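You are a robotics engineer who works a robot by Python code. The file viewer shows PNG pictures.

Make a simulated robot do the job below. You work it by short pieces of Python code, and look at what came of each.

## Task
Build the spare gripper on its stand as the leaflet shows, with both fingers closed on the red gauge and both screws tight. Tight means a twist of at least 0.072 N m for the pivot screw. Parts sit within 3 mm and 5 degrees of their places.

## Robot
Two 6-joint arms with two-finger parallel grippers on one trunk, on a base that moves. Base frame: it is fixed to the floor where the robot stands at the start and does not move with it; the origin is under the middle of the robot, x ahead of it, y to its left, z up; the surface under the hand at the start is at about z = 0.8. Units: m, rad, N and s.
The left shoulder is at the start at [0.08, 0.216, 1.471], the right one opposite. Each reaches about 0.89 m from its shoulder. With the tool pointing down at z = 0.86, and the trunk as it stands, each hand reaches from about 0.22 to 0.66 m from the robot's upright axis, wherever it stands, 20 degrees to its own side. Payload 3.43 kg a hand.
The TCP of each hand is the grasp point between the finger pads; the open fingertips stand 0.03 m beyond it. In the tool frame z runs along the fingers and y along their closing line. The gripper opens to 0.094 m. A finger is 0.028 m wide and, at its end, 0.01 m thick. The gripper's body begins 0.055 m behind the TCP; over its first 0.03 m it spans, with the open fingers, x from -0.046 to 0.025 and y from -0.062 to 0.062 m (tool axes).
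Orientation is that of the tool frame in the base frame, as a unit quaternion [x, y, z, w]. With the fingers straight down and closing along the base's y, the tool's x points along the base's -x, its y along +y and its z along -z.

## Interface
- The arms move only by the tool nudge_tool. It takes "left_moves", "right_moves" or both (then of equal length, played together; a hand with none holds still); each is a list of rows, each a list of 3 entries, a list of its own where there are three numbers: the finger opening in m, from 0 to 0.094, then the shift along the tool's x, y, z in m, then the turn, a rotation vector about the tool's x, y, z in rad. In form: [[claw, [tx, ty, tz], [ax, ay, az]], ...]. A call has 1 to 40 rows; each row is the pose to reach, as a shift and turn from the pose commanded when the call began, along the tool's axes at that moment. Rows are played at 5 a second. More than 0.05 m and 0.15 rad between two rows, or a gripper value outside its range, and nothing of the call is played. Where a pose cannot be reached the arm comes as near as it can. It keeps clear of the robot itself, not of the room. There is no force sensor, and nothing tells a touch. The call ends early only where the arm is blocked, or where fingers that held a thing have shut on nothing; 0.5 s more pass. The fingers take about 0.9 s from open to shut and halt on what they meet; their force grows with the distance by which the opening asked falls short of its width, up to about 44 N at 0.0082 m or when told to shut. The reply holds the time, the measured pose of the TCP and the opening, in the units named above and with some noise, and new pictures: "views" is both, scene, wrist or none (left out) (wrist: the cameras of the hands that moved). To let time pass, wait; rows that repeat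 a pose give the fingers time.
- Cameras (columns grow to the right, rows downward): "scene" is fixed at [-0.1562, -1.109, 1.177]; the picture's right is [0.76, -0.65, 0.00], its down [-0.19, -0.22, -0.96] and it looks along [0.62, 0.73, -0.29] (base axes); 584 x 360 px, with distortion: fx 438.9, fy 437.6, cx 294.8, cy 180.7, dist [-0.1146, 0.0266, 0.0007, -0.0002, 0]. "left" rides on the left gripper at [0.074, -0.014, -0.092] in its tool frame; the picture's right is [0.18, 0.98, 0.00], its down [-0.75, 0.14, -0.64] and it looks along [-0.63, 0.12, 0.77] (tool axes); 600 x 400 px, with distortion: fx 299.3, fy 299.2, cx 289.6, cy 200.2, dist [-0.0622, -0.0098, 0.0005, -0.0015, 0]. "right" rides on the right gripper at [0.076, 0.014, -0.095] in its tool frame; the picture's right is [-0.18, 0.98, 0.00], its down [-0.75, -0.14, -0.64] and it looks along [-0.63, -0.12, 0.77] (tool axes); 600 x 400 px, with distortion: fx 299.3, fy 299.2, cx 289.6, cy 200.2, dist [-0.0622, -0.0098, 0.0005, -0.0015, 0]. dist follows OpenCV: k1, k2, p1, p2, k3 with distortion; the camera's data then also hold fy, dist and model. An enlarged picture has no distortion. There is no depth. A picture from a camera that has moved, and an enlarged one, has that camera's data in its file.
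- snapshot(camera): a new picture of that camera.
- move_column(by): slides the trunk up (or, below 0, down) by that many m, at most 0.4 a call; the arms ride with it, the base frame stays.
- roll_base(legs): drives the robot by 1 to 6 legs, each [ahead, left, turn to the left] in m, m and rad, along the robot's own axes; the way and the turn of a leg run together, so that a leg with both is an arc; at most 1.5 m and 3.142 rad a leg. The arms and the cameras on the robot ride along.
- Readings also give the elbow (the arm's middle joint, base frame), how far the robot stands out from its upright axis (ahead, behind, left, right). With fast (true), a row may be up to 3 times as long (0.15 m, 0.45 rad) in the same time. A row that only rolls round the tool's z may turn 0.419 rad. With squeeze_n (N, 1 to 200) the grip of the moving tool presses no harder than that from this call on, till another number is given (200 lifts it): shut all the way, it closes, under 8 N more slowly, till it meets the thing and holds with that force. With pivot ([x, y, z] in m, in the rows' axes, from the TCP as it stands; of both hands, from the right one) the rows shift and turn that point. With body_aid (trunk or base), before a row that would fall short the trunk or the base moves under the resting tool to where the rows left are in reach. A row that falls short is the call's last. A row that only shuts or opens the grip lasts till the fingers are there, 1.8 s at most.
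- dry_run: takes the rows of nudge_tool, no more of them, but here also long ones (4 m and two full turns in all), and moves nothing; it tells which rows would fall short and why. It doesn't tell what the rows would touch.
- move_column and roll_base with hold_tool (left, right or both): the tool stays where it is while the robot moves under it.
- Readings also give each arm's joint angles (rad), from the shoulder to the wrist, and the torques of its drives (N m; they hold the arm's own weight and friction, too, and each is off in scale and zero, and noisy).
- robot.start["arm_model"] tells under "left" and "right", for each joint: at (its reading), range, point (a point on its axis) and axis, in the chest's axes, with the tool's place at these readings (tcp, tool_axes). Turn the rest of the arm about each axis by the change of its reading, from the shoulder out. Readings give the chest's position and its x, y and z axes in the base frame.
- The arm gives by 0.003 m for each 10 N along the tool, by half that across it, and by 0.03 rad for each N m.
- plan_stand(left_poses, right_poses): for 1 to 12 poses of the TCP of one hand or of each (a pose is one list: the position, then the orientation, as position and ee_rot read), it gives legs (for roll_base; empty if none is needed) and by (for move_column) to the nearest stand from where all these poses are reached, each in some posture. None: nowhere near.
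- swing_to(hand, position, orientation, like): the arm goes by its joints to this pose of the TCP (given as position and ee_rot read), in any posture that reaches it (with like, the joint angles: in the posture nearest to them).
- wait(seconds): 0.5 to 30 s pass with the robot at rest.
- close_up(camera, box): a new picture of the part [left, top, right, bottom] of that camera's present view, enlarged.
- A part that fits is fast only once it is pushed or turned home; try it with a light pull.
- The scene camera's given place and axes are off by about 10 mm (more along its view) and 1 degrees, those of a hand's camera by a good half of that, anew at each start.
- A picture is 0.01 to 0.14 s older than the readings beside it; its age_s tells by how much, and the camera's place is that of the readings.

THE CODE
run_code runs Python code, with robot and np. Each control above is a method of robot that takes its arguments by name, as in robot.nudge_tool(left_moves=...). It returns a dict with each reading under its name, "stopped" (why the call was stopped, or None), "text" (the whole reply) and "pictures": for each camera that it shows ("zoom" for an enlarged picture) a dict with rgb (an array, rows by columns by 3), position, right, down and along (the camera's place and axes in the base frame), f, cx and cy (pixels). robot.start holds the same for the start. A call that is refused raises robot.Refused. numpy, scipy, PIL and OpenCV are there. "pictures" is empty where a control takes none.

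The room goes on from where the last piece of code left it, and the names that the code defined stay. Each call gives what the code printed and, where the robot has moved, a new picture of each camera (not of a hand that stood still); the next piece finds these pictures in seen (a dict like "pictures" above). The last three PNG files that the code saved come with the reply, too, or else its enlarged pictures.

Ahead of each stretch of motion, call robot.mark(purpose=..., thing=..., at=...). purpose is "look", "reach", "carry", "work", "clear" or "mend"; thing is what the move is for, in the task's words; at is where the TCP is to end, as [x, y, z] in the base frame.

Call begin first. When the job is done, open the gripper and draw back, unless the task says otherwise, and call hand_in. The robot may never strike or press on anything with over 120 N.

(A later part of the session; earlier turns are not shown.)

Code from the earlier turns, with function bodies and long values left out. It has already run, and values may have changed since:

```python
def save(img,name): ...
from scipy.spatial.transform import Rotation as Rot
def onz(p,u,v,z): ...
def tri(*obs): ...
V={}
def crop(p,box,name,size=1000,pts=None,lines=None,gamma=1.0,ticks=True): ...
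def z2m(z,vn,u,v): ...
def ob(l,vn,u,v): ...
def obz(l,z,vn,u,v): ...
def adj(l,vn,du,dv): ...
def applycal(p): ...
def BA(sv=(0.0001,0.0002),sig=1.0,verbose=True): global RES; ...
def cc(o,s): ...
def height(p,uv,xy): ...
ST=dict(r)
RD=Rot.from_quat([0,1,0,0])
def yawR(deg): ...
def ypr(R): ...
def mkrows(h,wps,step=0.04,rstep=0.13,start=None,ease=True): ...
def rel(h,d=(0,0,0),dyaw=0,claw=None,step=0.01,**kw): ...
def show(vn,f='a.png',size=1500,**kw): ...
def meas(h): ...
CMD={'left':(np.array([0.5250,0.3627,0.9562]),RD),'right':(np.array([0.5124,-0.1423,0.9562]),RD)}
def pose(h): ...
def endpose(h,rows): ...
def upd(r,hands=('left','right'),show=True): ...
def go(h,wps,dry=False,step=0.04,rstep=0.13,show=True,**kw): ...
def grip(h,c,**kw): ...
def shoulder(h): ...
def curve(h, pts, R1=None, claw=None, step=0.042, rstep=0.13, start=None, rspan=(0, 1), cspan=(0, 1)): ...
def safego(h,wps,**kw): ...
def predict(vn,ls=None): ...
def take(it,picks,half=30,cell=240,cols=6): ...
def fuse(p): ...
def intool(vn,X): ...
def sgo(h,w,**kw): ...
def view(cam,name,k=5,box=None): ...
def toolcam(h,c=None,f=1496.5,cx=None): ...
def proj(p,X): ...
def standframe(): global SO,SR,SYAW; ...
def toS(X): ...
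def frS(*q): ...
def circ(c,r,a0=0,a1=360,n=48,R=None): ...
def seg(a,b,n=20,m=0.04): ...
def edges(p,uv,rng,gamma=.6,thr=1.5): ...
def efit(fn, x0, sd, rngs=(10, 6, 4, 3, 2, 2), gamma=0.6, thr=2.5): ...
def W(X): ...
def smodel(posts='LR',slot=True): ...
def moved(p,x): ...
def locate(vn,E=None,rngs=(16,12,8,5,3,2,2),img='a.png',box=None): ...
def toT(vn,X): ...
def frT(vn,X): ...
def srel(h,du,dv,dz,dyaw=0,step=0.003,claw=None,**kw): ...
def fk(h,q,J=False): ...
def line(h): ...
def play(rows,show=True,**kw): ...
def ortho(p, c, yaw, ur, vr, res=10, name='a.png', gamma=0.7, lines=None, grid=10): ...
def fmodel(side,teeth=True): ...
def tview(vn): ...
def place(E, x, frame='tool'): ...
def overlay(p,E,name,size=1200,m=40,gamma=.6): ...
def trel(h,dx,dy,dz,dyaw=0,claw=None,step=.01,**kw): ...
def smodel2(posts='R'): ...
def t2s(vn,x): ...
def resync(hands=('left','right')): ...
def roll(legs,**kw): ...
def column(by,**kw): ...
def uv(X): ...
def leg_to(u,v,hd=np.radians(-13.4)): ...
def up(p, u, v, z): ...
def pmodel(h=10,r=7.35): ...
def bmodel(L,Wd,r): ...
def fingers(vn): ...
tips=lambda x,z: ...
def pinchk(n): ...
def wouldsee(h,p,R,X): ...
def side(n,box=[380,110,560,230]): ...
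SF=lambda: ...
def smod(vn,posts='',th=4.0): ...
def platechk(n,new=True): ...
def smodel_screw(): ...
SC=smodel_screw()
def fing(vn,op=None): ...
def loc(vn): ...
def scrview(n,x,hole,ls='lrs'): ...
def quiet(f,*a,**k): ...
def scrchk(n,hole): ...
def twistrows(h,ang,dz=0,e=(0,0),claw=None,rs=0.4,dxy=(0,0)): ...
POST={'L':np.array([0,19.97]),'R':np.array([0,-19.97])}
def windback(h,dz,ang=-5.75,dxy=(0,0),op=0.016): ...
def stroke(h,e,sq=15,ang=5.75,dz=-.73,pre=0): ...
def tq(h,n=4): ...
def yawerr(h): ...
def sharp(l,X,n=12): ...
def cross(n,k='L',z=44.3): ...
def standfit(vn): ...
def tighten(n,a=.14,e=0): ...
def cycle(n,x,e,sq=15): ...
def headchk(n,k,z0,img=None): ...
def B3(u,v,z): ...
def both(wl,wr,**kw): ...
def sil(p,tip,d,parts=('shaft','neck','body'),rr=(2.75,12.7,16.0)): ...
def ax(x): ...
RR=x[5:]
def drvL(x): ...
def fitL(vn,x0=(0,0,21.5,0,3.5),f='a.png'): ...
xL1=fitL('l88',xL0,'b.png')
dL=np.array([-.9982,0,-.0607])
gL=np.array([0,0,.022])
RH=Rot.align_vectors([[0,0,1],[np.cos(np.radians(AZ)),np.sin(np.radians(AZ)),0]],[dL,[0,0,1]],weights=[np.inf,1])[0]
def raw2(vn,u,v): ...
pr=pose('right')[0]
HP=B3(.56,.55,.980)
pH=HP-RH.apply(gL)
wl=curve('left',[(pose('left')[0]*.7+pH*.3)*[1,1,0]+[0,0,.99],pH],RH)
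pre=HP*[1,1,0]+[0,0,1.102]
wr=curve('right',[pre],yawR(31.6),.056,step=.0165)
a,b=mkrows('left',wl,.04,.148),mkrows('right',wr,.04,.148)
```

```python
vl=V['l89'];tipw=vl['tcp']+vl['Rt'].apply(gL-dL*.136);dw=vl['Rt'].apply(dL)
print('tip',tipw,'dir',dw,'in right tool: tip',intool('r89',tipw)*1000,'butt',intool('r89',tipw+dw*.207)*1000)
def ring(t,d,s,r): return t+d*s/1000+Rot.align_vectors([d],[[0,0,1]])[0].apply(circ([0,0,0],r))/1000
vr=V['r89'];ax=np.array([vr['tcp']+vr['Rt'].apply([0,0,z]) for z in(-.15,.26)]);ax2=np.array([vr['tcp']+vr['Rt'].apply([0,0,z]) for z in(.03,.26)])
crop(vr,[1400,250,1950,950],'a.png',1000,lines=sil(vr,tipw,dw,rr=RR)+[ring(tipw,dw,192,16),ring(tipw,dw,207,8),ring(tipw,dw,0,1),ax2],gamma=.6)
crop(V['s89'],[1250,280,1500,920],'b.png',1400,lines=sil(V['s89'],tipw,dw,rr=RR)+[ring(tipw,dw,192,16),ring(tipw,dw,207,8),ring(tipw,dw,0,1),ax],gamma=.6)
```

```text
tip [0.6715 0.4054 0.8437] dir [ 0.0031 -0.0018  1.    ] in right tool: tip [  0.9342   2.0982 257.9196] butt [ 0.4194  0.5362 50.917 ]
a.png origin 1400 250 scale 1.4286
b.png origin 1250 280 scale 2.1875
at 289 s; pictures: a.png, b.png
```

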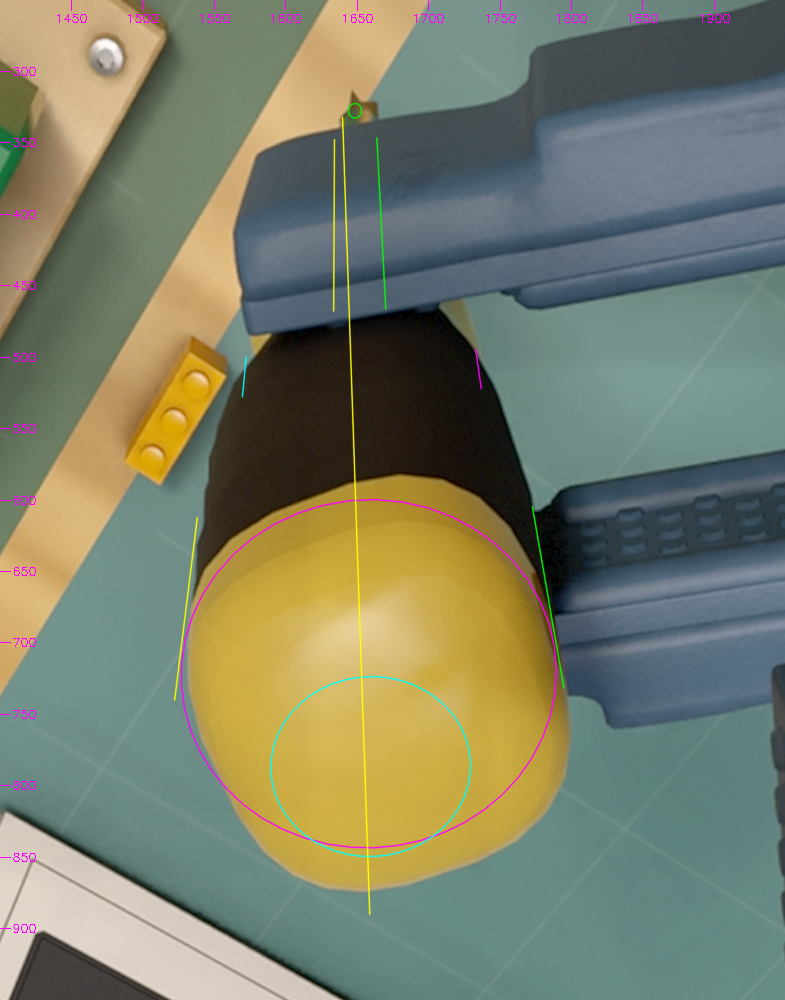

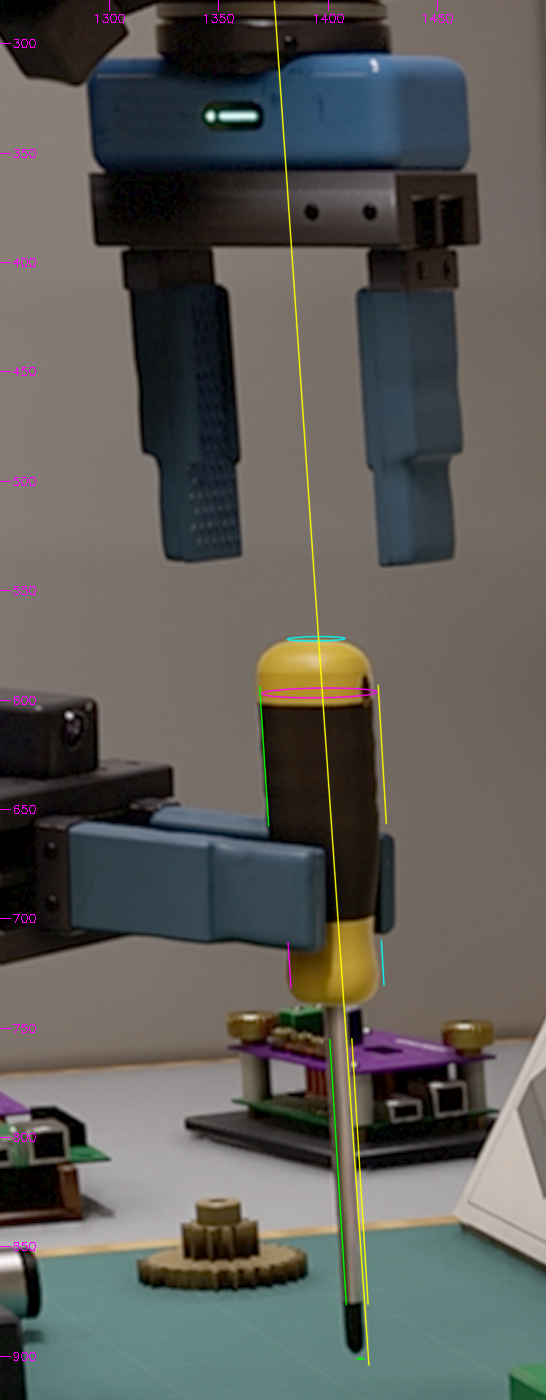

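```python
p,R=pose('right');tgt=p+R.apply([.0004,.0009,.070])
robot.mark(purpose='reach',thing='screwdriver',at=tgt.tolist())
r=sgo('right',curve('right',[tgt],None,.044,step=.025),squeeze_n=200)
view('right','r90',5,[150,10,450,260]);view('scene','s90',6,[170,30,230,140])
vl=V['l89'];print('tip',intool('r90',tipw)*1000,'butt',intool('r90',tipw+dw*.207)*1000)
vr=V['r90'];ax=np.array([vr['tcp']+vr['Rt'].apply([0,0,z]) for z in(-.15,.19)]);ax2=np.array([vr['tcp']+vr['Rt'].apply([0,0,z]) for z in(-.02,.19)])
t_=vr['tcp']+vr['Rt'].apply([0,0,.188]);d_=vr['Rt'].apply([0,0,-1])
crop(vr,[1250,300,2100,1700],'a.png',1200,lines=sil(vr,t_,d_,rr=RR)+[ring(t_,d_,192,16),ring(t_,d_,207,8),ring(t_,d_,0,1),ax2],gamma=.6)
crop(V['s90'],[1250,400,1500,920],'b.png',1200,lines=[ax],gamma=.6)
```

```text
t 290.5 right cmd [0.6714 0.4058 1.032 ] err mm [ 1.4 -1.4  0.2] ypr [31.69  0.   -0.  ] open 0.0427 
   q [-0.503, 0.511, 0.0, 1.285, 0.0, -1.796, -0.281] tq [-1.63, 12.83, 0.03, 3.6, -0.07, 0.03, 0.0] chest 1.5017
r90 cam in cmd tool [ 0.0768  0.0128 -0.0952] [-0.5042 -0.6081  1.6778]
tip [  0.0997   0.7116 188.4368] butt [ -0.2407   0.0586 -18.5709]
a.png origin 1250 300 scale 0.8571
b.png origin 1250 400 scale 2.3077
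at 290 s; pictures: scene, right, a.png, b.png
```

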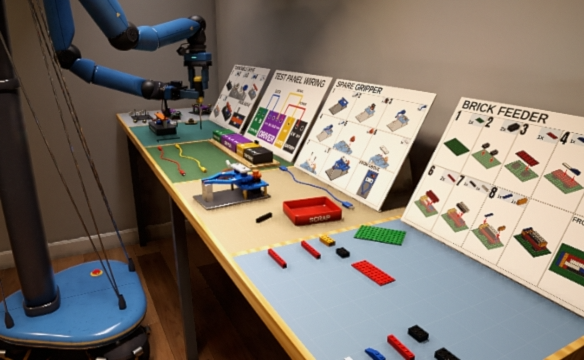

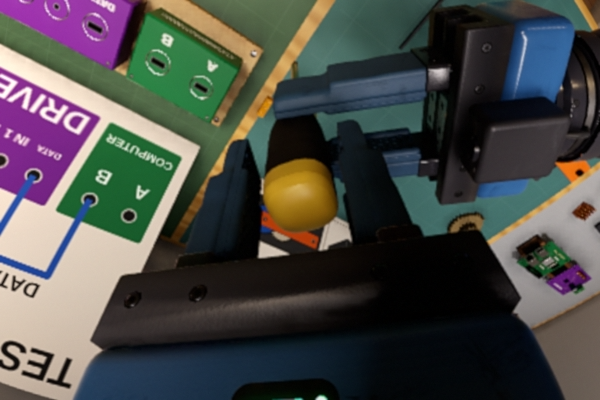

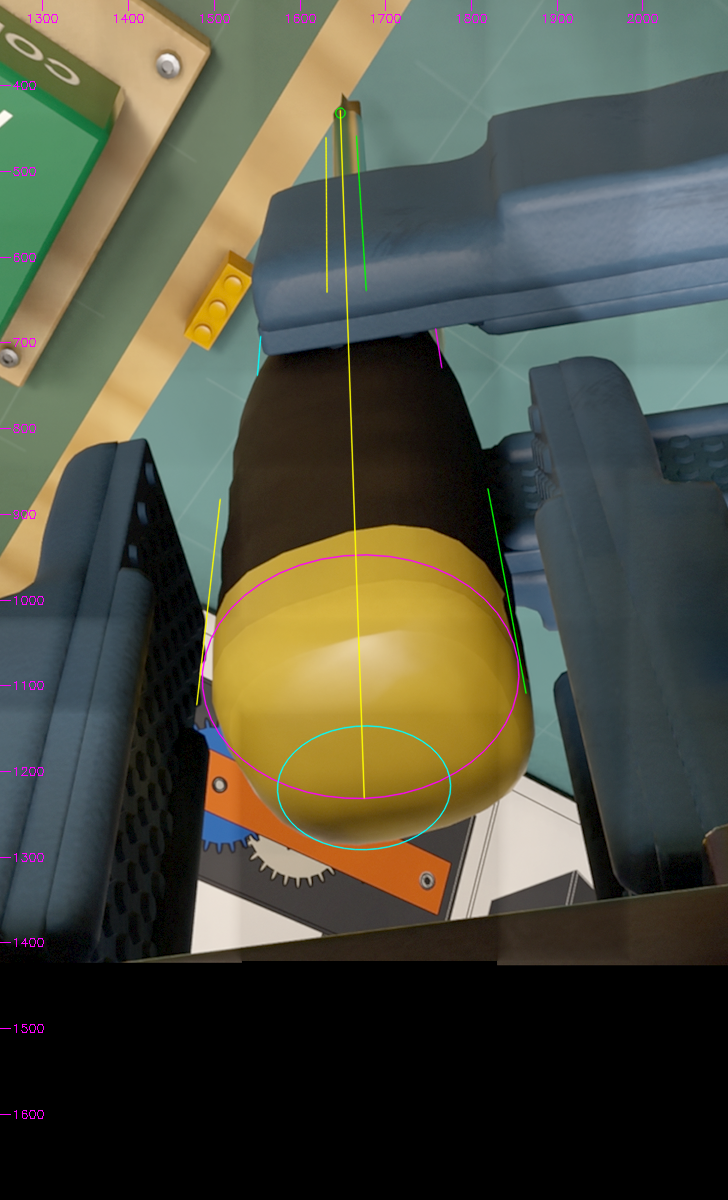

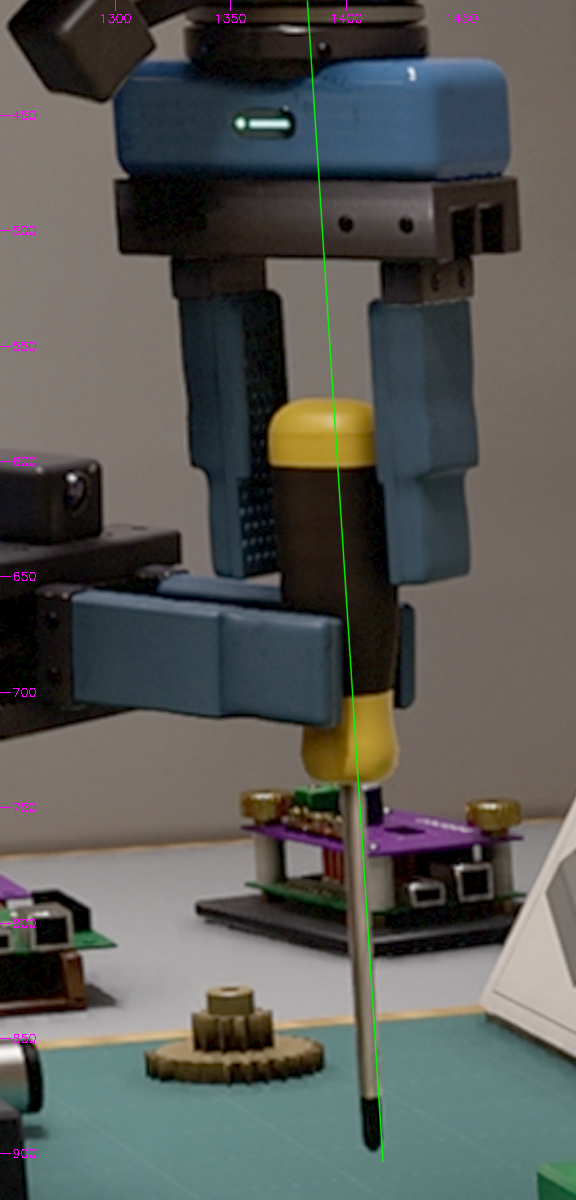

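```python
r=play({'right':[[.038,[0,.0012,0],[0,0,0]],[0.0,[0,.0012,0],[0,0,0]]]},squeeze_n=200)
print(ST['left_joint torques'],ST['left_opening'])
HO=dict(left=CMD['left'],right=CMD['right'],st=dict(ST))
view('right','r91',5,[150,10,450,260]);view('left','l91',5,[200,0,400,260]);xL3=fitL('l91',xL1,None)
def rchk(vn,f='a.png',box=[1250,300,2100,1400]):
    p=tview(vn);t_=np.array([0,0,.188]);d_=np.array([0,0,-1.])
    crop(p,box,f,1000,lines=sil(p,t_,d_,rr=RR)+[ring(t_,d_,192,16),ring(t_,d_,207,8),ring(t_,d_,0,1)],gamma=.6)
rchk('r91')
```

```text
t 291.2 right cmd [0.6708 0.4068 1.032 ] err mm [ 0.1 -2.4  0.3] ypr [31.69  0.03  0.11] open 0.0285 
   q [-0.504, 0.51, 0.0, 1.285, 0.002, -1.794, -0.281] tq [-0.31, 12.88, 0.15, 3.12, -0.09, 0.06, -0.05] chest 1.5017
[0.07, 7.24, -0.63, 5.68, 1.24, -0.28, 0.08] 0.0312
r91 cam in cmd tool [ 0.0752  0.0119 -0.0948] [-0.5078 -0.6086  1.6766]
l91 cam in cmd tool [ 0.0748 -0.0149 -0.0926] [-0.5784 -0.4761  1.3246]
efit [-0.     0.077 23.553 -0.174  5.498] sd [0.01  0.122 0.806 0.15  1.115] inl 35/96 rms 0.27
a.png origin 1250 300 scale 0.9091
at 291 s; pictures: scene, right, a.png
```

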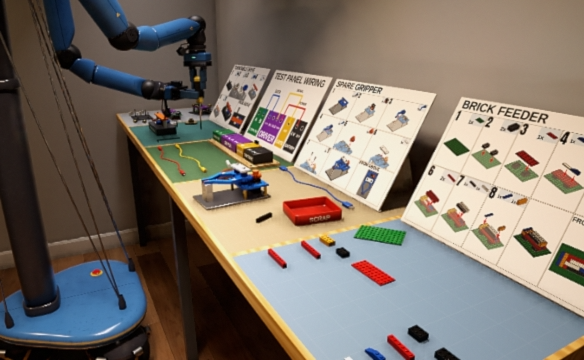

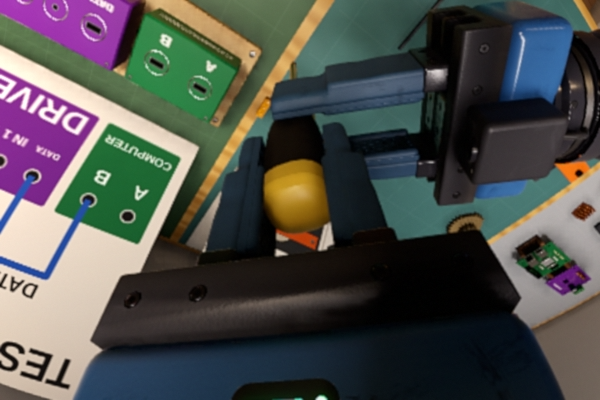

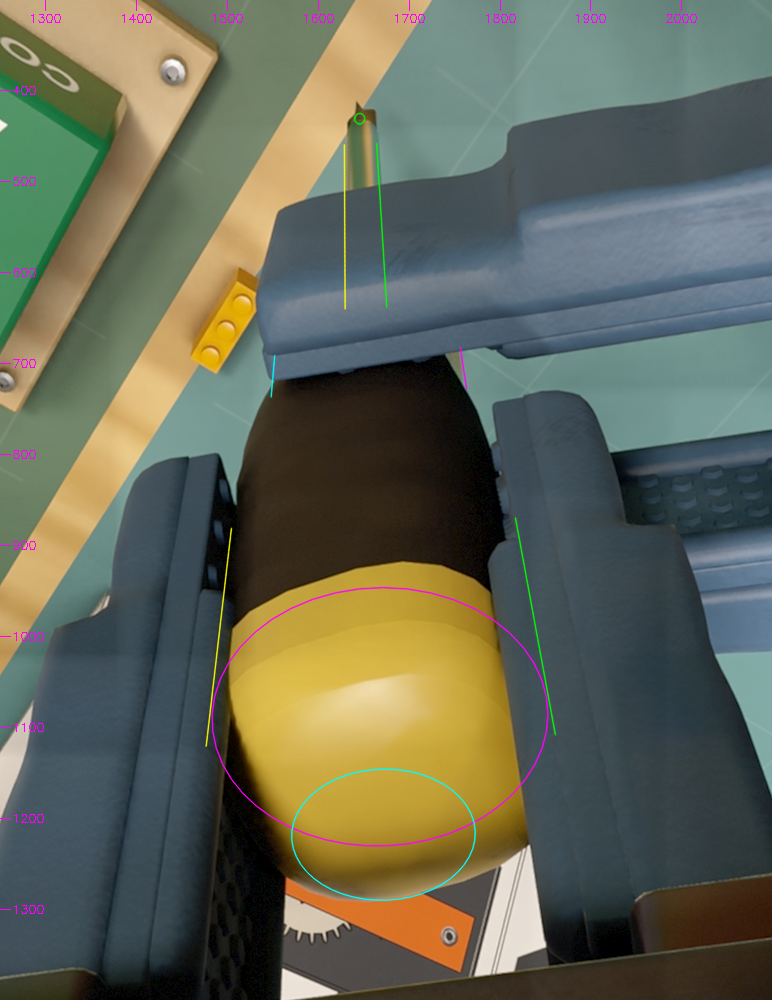

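```python
p,R=pose('left');back=p+R.apply([0,0,-.045])
robot.mark(purpose='clear',thing='screwdriver',at=back.tolist())
r=play({'left':[[.05,[0,0,0],[0,0,0]],[.05,[0,0,-.012],[0,0,0]],[.05,[0,0,-.035],[0,0,0]],[.05,[0,0,-.045],[0,0,0]]]})
view('right','r92',5,[150,10,450,260]);view('scene','s92',6,[170,30,230,140]);view('left','l92',5,[200,0,400,260])
rchk('r92')
def avgz(vn,box,n=10,g=.5):
    p=V[vn];Z=[robot.close_up(camera=p['cam'],box=box)['pictures']['zoom'] for i in range(n)];z=Z[0]
    return dict({k:p[k] for k in('position','right','down','along','cam')},f=z['f'],cx=z['cx'],cy=z['cy'],rgb=(255*np.mean([(q['rgb']/255.) for q in Z],0)**g).astype(np.uint8))
z=avgz('r92',[250,35,340,95]);print(z['f'],z['cx'],z['cy'],z['rgb'].shape)
crop(z,[230,120,370,260],'b.png',900)
show('l92','c.png',900,gamma=.6)
```

```text
t 292.9 left cmd [0.6372 0.4622 0.9841] err mm [-0.2 -1.3  0.8] ypr [-87.65 -31.57 -85.7 ] open 0.0502 
   q [0.052, -0.15, 0.0, 1.384, 1.785, -0.862, -1.963] tq [-0.47, 5.4, -0.06, 4.67, 1.31, -0.36, -0.1] chest 1.5017
r92 cam in cmd tool [ 0.075   0.0117 -0.095 ] [-0.5073 -0.6088  1.6769]
l92 cam in cmd tool [ 0.0738 -0.0165 -0.0914] [-0.5783 -0.4785  1.3242]
a.png origin 1250 300 scale 0.9091
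1871.5 264.1 1059.2 (396, 600, 3)
b.png origin 230 120 scale 6.4286
c.png origin 1146 70 scale 0.6662
at 293 s; pictures: scene, left, a.png, b.png, c.png
```

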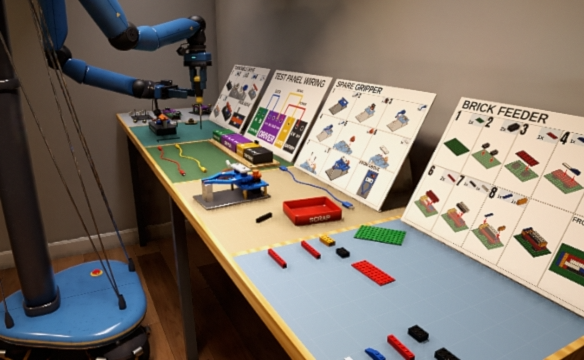

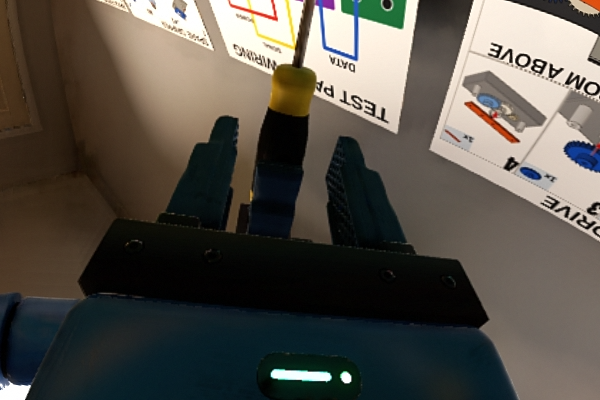

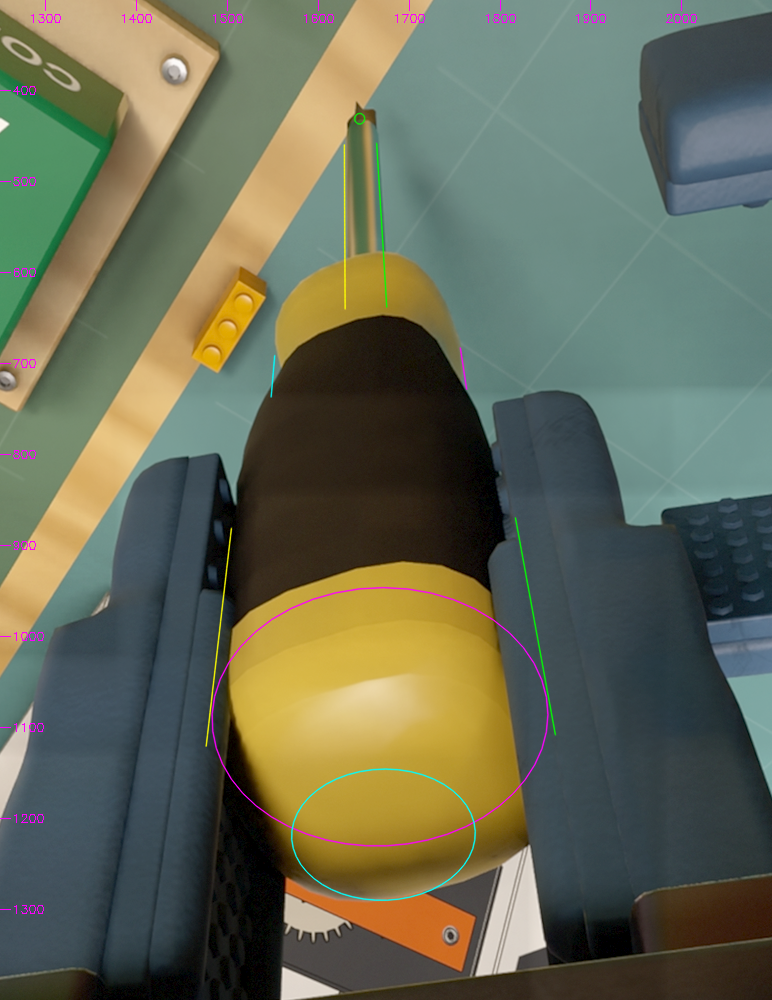

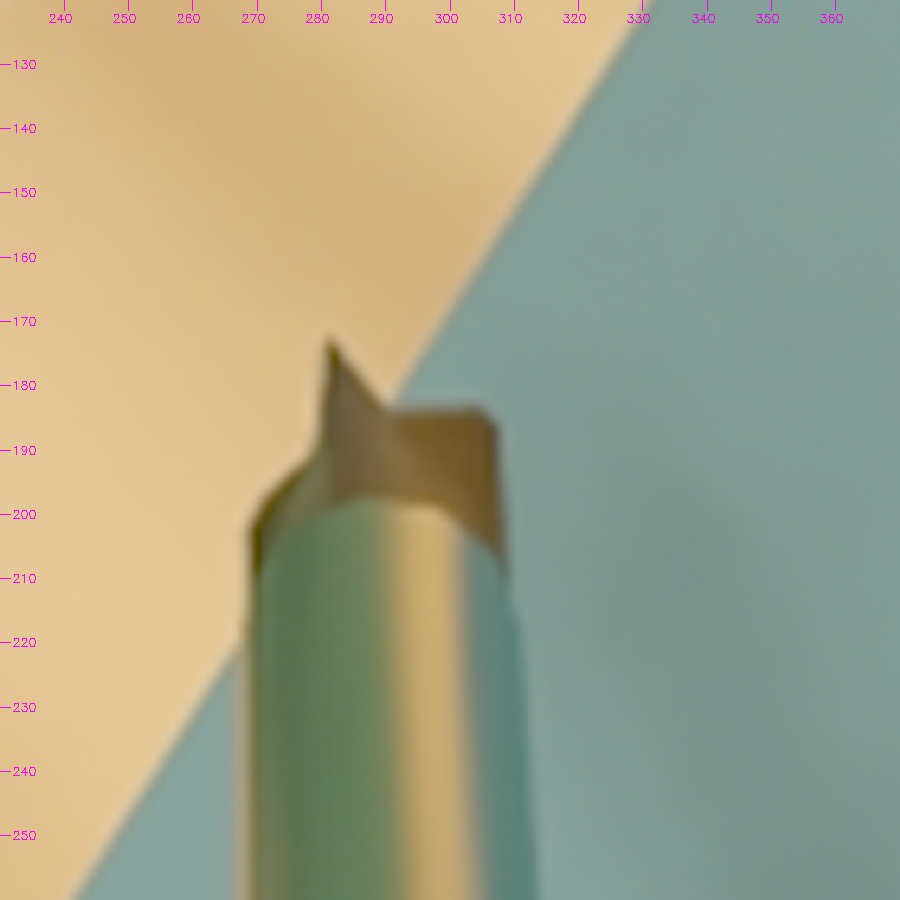

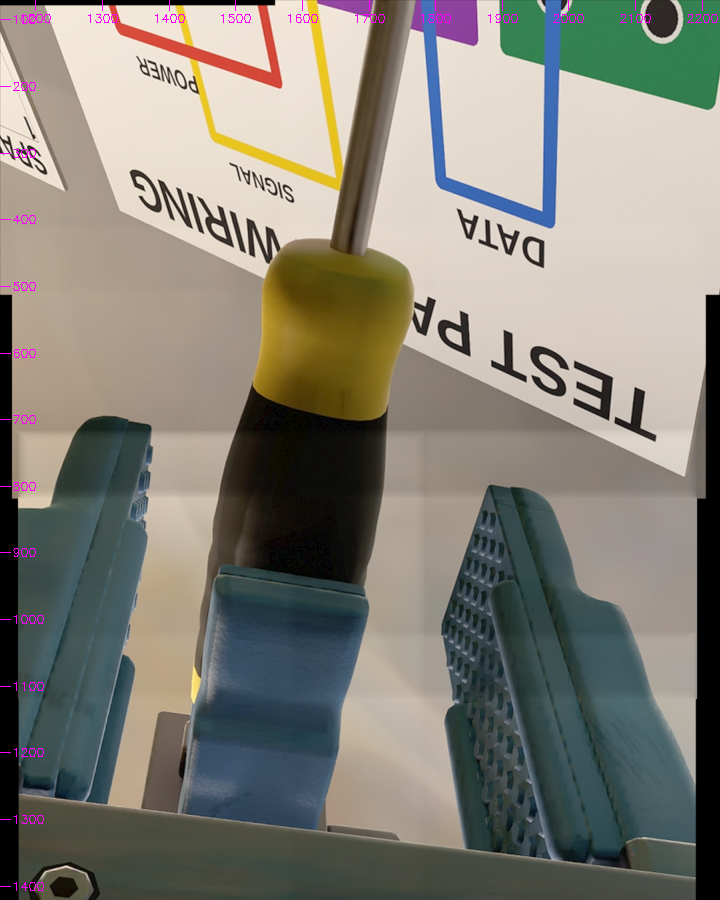

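```python
tc=toolcam('right');zt=dict(tc,f=z['f'],cx=z['cx'],cy=z['cy'],rgb=z['rgb'],cam='right')
P=np.array([RD.apply(onz(zt,*q,.183))*1000 for q in[(281.5,173),(307.5,185),(269,201)]]);c=(P[1]+P[2])/2
print(P,c,[np.degrees(np.arctan2(*(q-c)[1::-1])).round(1) for q in P],[np.linalg.norm(q-c).round(2) for q in P])
zs=avgz('s92',[160,90,257,150],12)
vr=V['r92'];T=[vr['tcp']+vr['Rt'].apply([0,0,z_]) for z_ in(.088,.178,.188)];print(proj(zs,T))
u,v=proj(zs,T[2])[0];crop(zs,[u-40,v-60,u+40,v+20],'a.png',800,pts=proj(zs,T))
```

```text
[[  -4.6415    0.252  -183.    ]
 [  -2.3154    3.6211 -183.    ]
 [  -1.2608   -2.2452 -183.    ]] [  -1.7881    0.6879 -183.    ] [np.float64(-171.3), np.float64(100.2), np.float64(-79.8)] [np.float64(2.89), np.float64(2.98), np.float64(2.98)]
[[243.4674  87.1672]
 [252.191  223.7495]
 [253.1426 238.6485]]
a.png origin 213 178 scale 10.0
at 293 s; pictures: a.png
```

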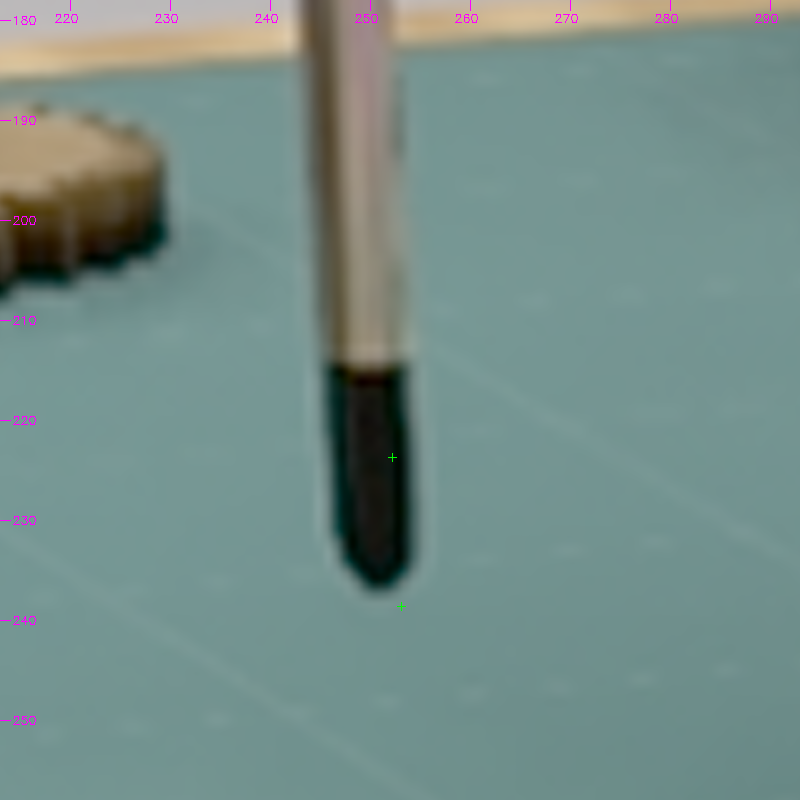

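```python
TE=np.array([-1.8,0.7,-186.7]);BA=9.7
def tcpfor(Xs,yaw): return W(np.array(Xs,float))-Rot.from_euler('z',yaw,degrees=True).apply(TE/1000)
yL=45+SYAW-BA
tgt=tcpfor([*POST['L'],44.3+7],yL);print(tgt,yL)
sh=shoulder('right');p0=pose('right')[0]
a0=np.arctan2(*(p0-sh)[1::-1]);a1=np.arctan2(*(tgt-sh)[1::-1])
pts=[[*(sh[:2]+r_*np.array([np.cos(a0+(a1-a0)*t),np.sin(a0+(a1-a0)*t)])),z_] for t,r_,z_ in((.04,.52,1.068),(.3,.50,1.085),(.65,.515,1.088),(.96,.537,1.088))]+[tgt]
w=curve('right',pts,yawR(yL))
for q in w: print(q[0].round(3),np.round(uv(q[0]),3),'tip z',round(q[0][2]-.187,3))
robot.mark(purpose='carry',thing='screwdriver',at=tgt.tolist())
r=sgo('right',w)
view('right','r93',5,[150,0,450,200]);view('scene','s93',6,[190,110,290,220])
show('r93','a.png',1200,lines=smod('r93'));show('s93','b.png',900)
```

```text
[ 0.4295 -0.2072  1.0765] 25.66530916136254
[0.67  0.394 1.048] [0.561 0.539] tip z 0.861
[0.669 0.36  1.07 ] [0.567 0.505] tip z 0.883
[0.666 0.319 1.074] [0.574 0.464] tip z 0.887
[0.663 0.278 1.078] [0.581 0.424] tip z 0.891
[0.659 0.237 1.081] [0.586 0.383] tip z 0.894
[0.652 0.196 1.084] [0.589 0.342] tip z 0.897
[0.644 0.156 1.085] [0.59 0.3 ] tip z 0.898
[0.633 0.116 1.086] [0.588 0.259] tip z 0.899
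[0.62  0.076 1.087] [0.586 0.218] tip z 0.9
[0.607 0.037 1.087] [0.581 0.177] tip z 0.9
[ 0.59  -0.001  1.088] [0.574 0.136] tip z 0.901
[ 0.57  -0.037  1.088] [0.563 0.096] tip z 0.901
[ 0.547 -0.071  1.088] [0.549 0.057] tip z 0.901
[ 0.522 -0.104  1.088] [0.532 0.02 ] tip z 0.901
[ 0.496 -0.136  1.088] [ 0.514 -0.017] tip z 0.901
[ 0.469 -0.168  1.088] [ 0.495 -0.054] tip z 0.901
[ 0.441 -0.197  1.083] [ 0.475 -0.09 ] tip z 0.896
[ 0.43  -0.207  1.076] [ 0.466 -0.102] tip z 0.889
t 297.1 right cmd [ 0.4295 -0.2072  1.0765] err mm [-1.  -2.  -0.7] ypr [25.65 -0.2   0.16] open 0.0285 
   q [0.829, 0.578, 0.0, 1.304, 0.007, -1.883, -1.506] tq [-1.57, 13.59, 0.05, 3.55, -0.09, 0.03, 0.03] chest 1.5017
r93 cam in cmd tool [ 0.0797  0.0131 -0.0914] [-0.5112 -0.6118  1.6764]
a.png origin 874 53 scale 0.7357
b.png origin 1342 780 scale 1.3514
at 297 s; pictures: scene, right, a.png, b.png
```

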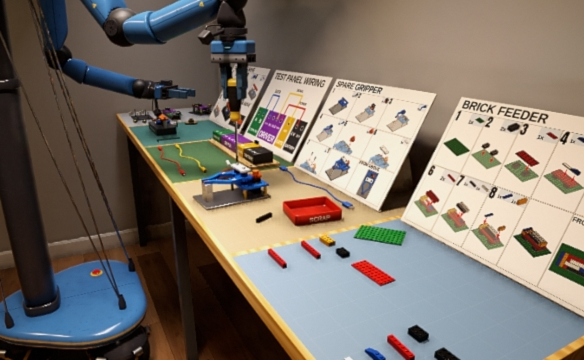

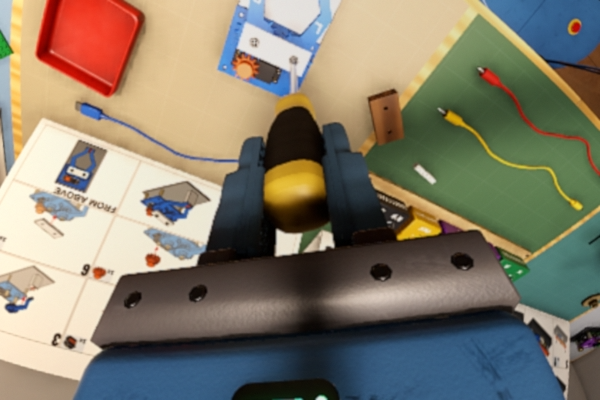

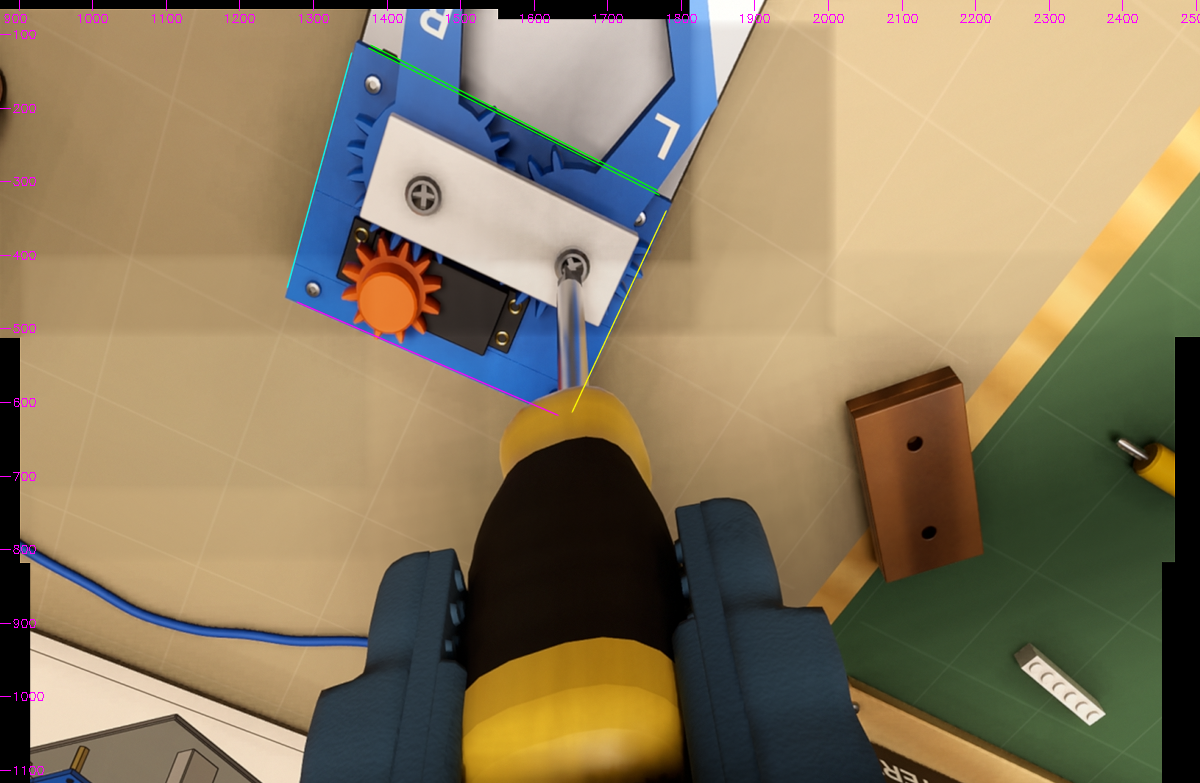

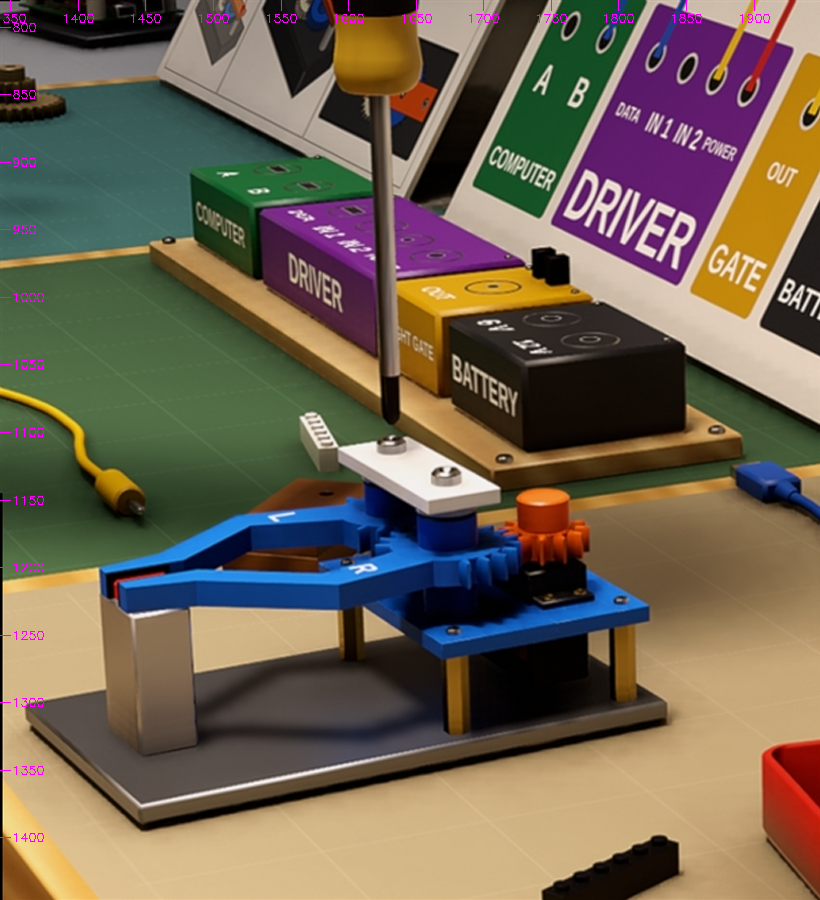

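```python
print(len(SC),[ (np.linalg.norm(e[:,:2],axis=1).mean().round(2),e[:,2].mean()) for e in SC])
SB=[200,150,297,210]
def tipchk(n,k,fit=True):
    rn,sn='r%d'%n,'s%d'%n
    if rn not in V: quiet(view,'right',rn,5,[150,0,450,200]);quiet(view,'scene',sn,6,[190,130,290,220])
    loc(rn)
    z=avgz(rn,[250,35,340,95],10,.6);zs=avgz(sn,SB,10,.7);V[rn]['z']=z;V[sn]['z']=zs
    x=quiet(efit,lambda x:[(z,W(circ([x[0],x[1],42.6],5.0)))],[*POST[k]],[.5,.5],(5,4,3,2,2),1.,1.5)
    hd=RD.apply(toT(rn,W(np.array([*x,44.3]))))*1000
    tp=toS(frT(rn,RD.inv().apply(TE/1000)))
    print('head',x.round(2),'in hand',hd.round(2),'head-tip',(hd-TE).round(2),'tip in stand',tp.round(2))
    a=crop(z,[230,120,350,240],None,600,lines=[W(circ([*x,42.6],5.0))])
    u,v=proj(zs,W(np.array([*POST[k],44.3])))[0]
    b=crop(zs,[u-30,v-40,u+30,v+20],None,600,pts=proj(zs,[W(np.array([*x,44.3])),W(tp)]))
    save(np.hstack([a[:590,:590],b[:590,:590]]),'a.png');return hd-TE
e=tipchk(93,'L')
```

```text
2 [(np.float64(2.81), np.float64(0.0)), (np.float64(3.7), np.float64(0.0))]
efit [ 0.199 -0.78  -0.557  1.182  0.667  1.084] sd [0.189 0.238 0.136 0.721 0.604 0.5  ] inl 377/616 rms 0.40
r93 tcp in stand [  0.97  18.18 235.97] ypr [35.34 -0.25  0.28] cmd [  1.87  20.44 238.  ]
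head [ 0.07 19.44] in hand [  -1.15    1.07 -191.67] head-tip [ 0.65  0.37 -4.97] tip in stand [-0.27 18.74 49.26]
at 297 s; pictures: a.png
```

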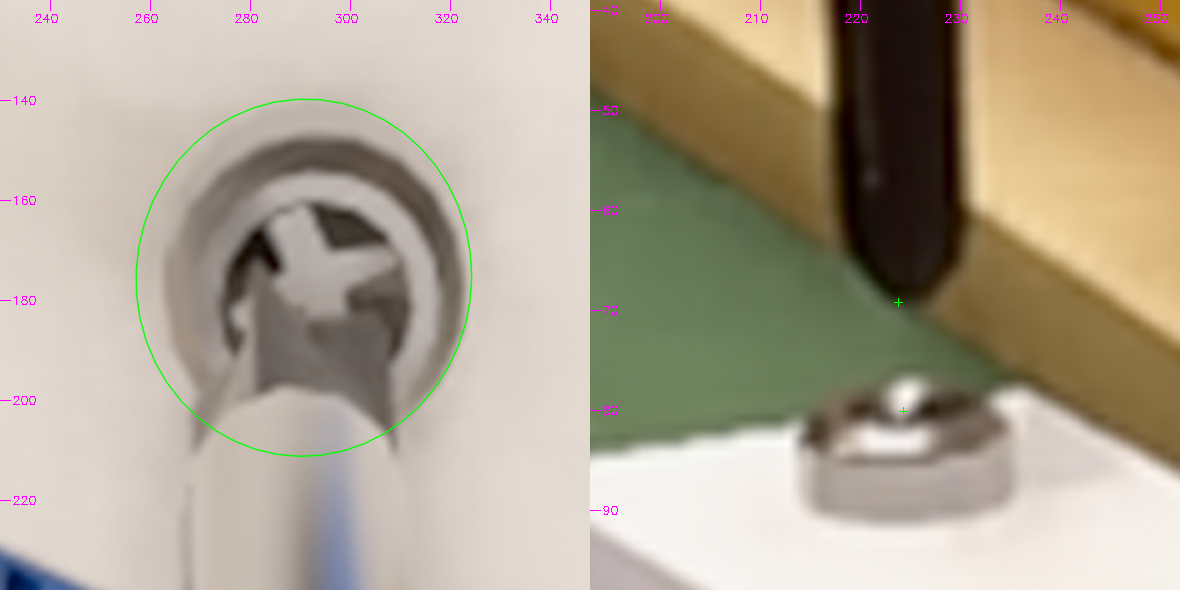

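```python
def tipchk(n,k,f='a.png'):
    rn,sn='r%d'%n,'s%d'%n
    if rn not in V: quiet(view,'right',rn,5,[150,0,450,200]);quiet(view,'scene',sn,6,[190,130,290,220]);loc(rn)
    z=avgz(rn,[250,35,340,95],10,.6);zs=avgz(sn,SB,10,.7);V[rn]['z']=z;V[sn]['z']=zs
    a0=ypr(V[rn]['Rv'])[0]-SYAW+170
    mod=lambda x:[W(circ([x[0],x[1],44.3],3.7,a0-115,a0+115)),W(circ([x[0],x[1],44.3],2.81,a0-100,a0+100)),W(circ([x[0],x[1],42.8],4.5,a0-115,a0+115))]
    x=quiet(efit,lambda x:[(z,e) for e in mod(x)[:2]],[*POST[k]],[.5,.5],(3,3,2,2),1.,1.5)
    hd=RD.apply(toT(rn,W(np.array([*x,44.3]))))*1000
    tp=toS(frT(rn,RD.inv().apply(TE/1000)))
    print('head',x.round(2),'in hand',hd.round(2),'head-tip',(hd-TE).round(2),'tip in stand',tp.round(2))
    a=crop(z,[230,120,350,240],None,600,lines=mod(x)[:1])
    u,v=proj(zs,W(np.array([*POST[k],44.3])))[0]
    b=crop(zs,[u-30,v-40,u+30,v+20],None,600,pts=proj(zs,[W(tp+[0,0,15]),W(tp)]))
    save(np.hstack([a[:590,:590],b[:590,:590]]),f);return hd-TE
e=tipchk(93,'L','b.png');print(RD.apply(onz(zt,293.3,180.3,.1917))*1000-TE)
assert np.hypot(*e[:2])<1.5
robot.mark(purpose='work',thing='left pivot screw',at=(pose('right')[0]-[0,0,.009]).tolist())
trel('right',e[0],e[1],-4.8,step=.003);line('right')
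e=tipchk(94,'L')
```

```text
head [ 0.16 19.87] in hand [  -0.83    1.36 -191.67] head-tip [ 0.97  0.66 -4.97] tip in stand [-0.27 18.74 49.26]
[ 0.8616  0.6943 -5.    ]
t 297.8 right cmd [ 0.4301 -0.2062  1.0717] err mm [-0.8 -0.7 -1.2] ypr [25.65 -0.2   0.16] open 0.0285 
   q [0.827, 0.574, 0.0, 1.3, 0.007, -1.874, -1.504] tq [-1.36, 13.8, 0.0, 3.8, -0.06, 0.16, -0.02] chest 1.5017
cmd z 233.2 meas 232.0 fk 233.8 [-1.36, 13.8, 0.0, 3.8, -0.06, 0.16, -0.02] 1.5017 [-0.832, 0.008]
efit [-0.292 -1.896 -0.428  0.765  0.383  1.817] sd [0.188 0.235 0.134 0.718 0.605 0.523] inl 372/616 rms 0.41
r94 tcp in stand [  1.22  19.17 231.94] ypr [35.28 -0.24  0.31] cmd [  2.28  21.54 233.2 ]
head [ 0.19 19.85] in hand [  -1.59    0.57 -187.64] head-tip [ 0.21 -0.13 -0.94] tip in stand [-0.06 19.83 45.23]
at 298 s; pictures: scene, right, b.png, a.png
```

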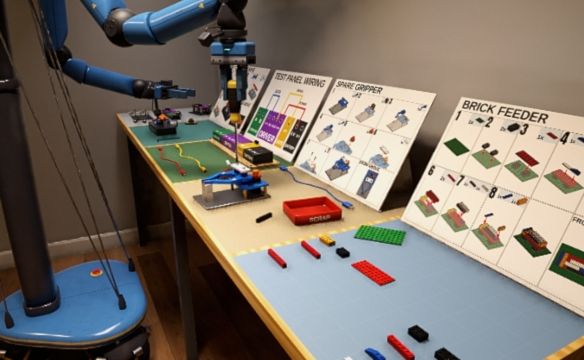

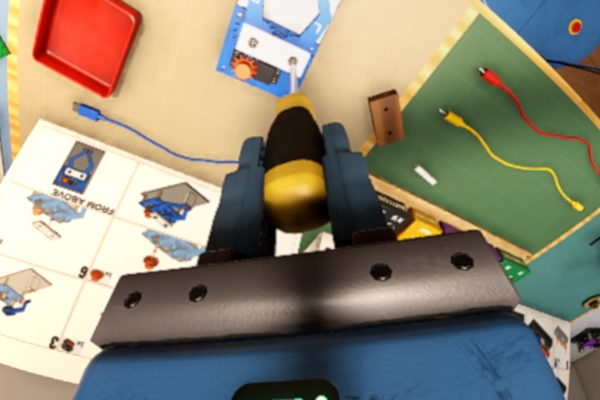

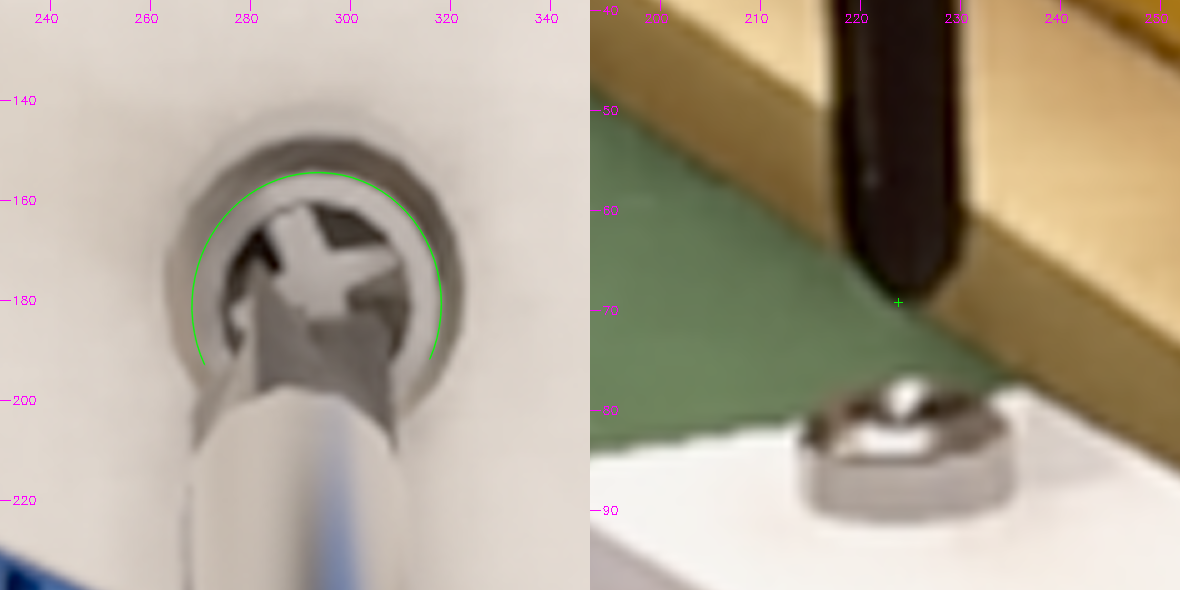

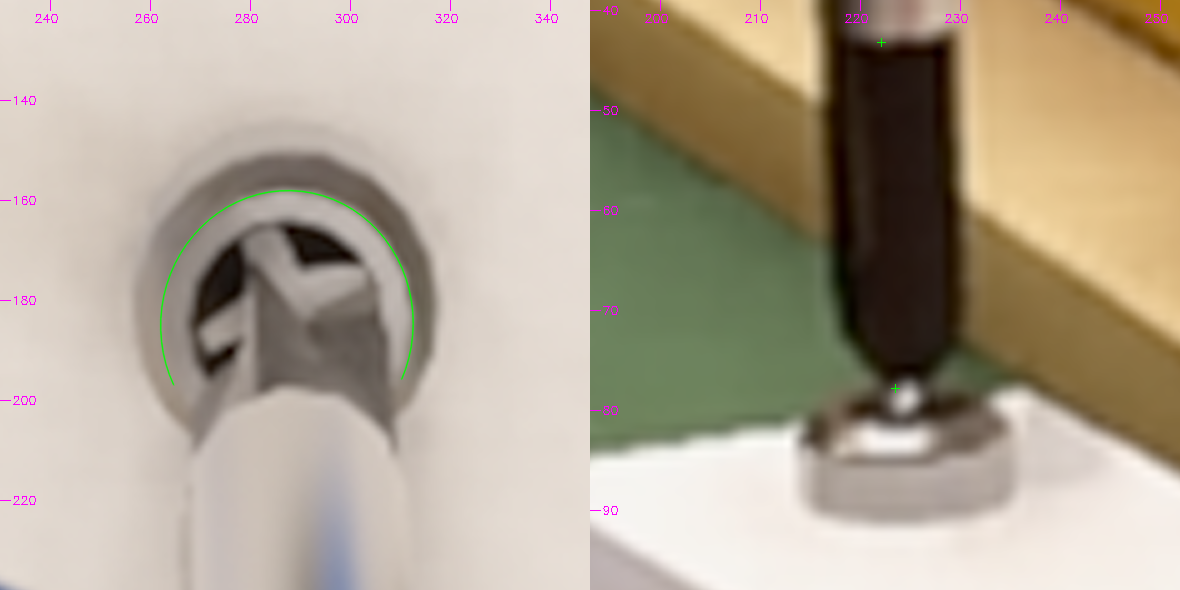

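```python
trel('right',.1,-.1,-5.5,step=.002);line('right')
e=tipchk(95,'L')
```

```text
t 298.9 right cmd [ 0.4302 -0.2063  1.0662] err mm [-1.7 -1.2  0. ] ypr [25.54 -0.45  0.1 ] open 0.0285 
   q [0.827, 0.569, 0.0, 1.293, 0.007, -1.861, -1.506] tq [-0.93, 11.77, 0.31, 2.83, -0.05, 0.05, -0.07] chest 1.5018
cmd z 227.7 meas 227.7 fk 228.9 [-0.93, 11.77, 0.31, 2.83, -0.05, 0.05, -0.07] 1.5018 [-0.832, 0.008]
efit [-0.906 -0.643  0.037  1.165  1.074  1.951] sd [0.184 0.239 0.138 0.737 0.609 0.511] inl 363/616 rms 0.43
r95 tcp in stand [  0.36  19.94 227.95] ypr [35.3  -0.42  0.07] cmd [  2.42  21.51 227.7 ]
head [ 0.19 19.9 ] in hand [  -1.47    0.45 -183.64] head-tip [ 0.33 -0.25  3.06] tip in stand [-0.21 19.93 41.24]
at 299 s; pictures: scene, right, a.png
```

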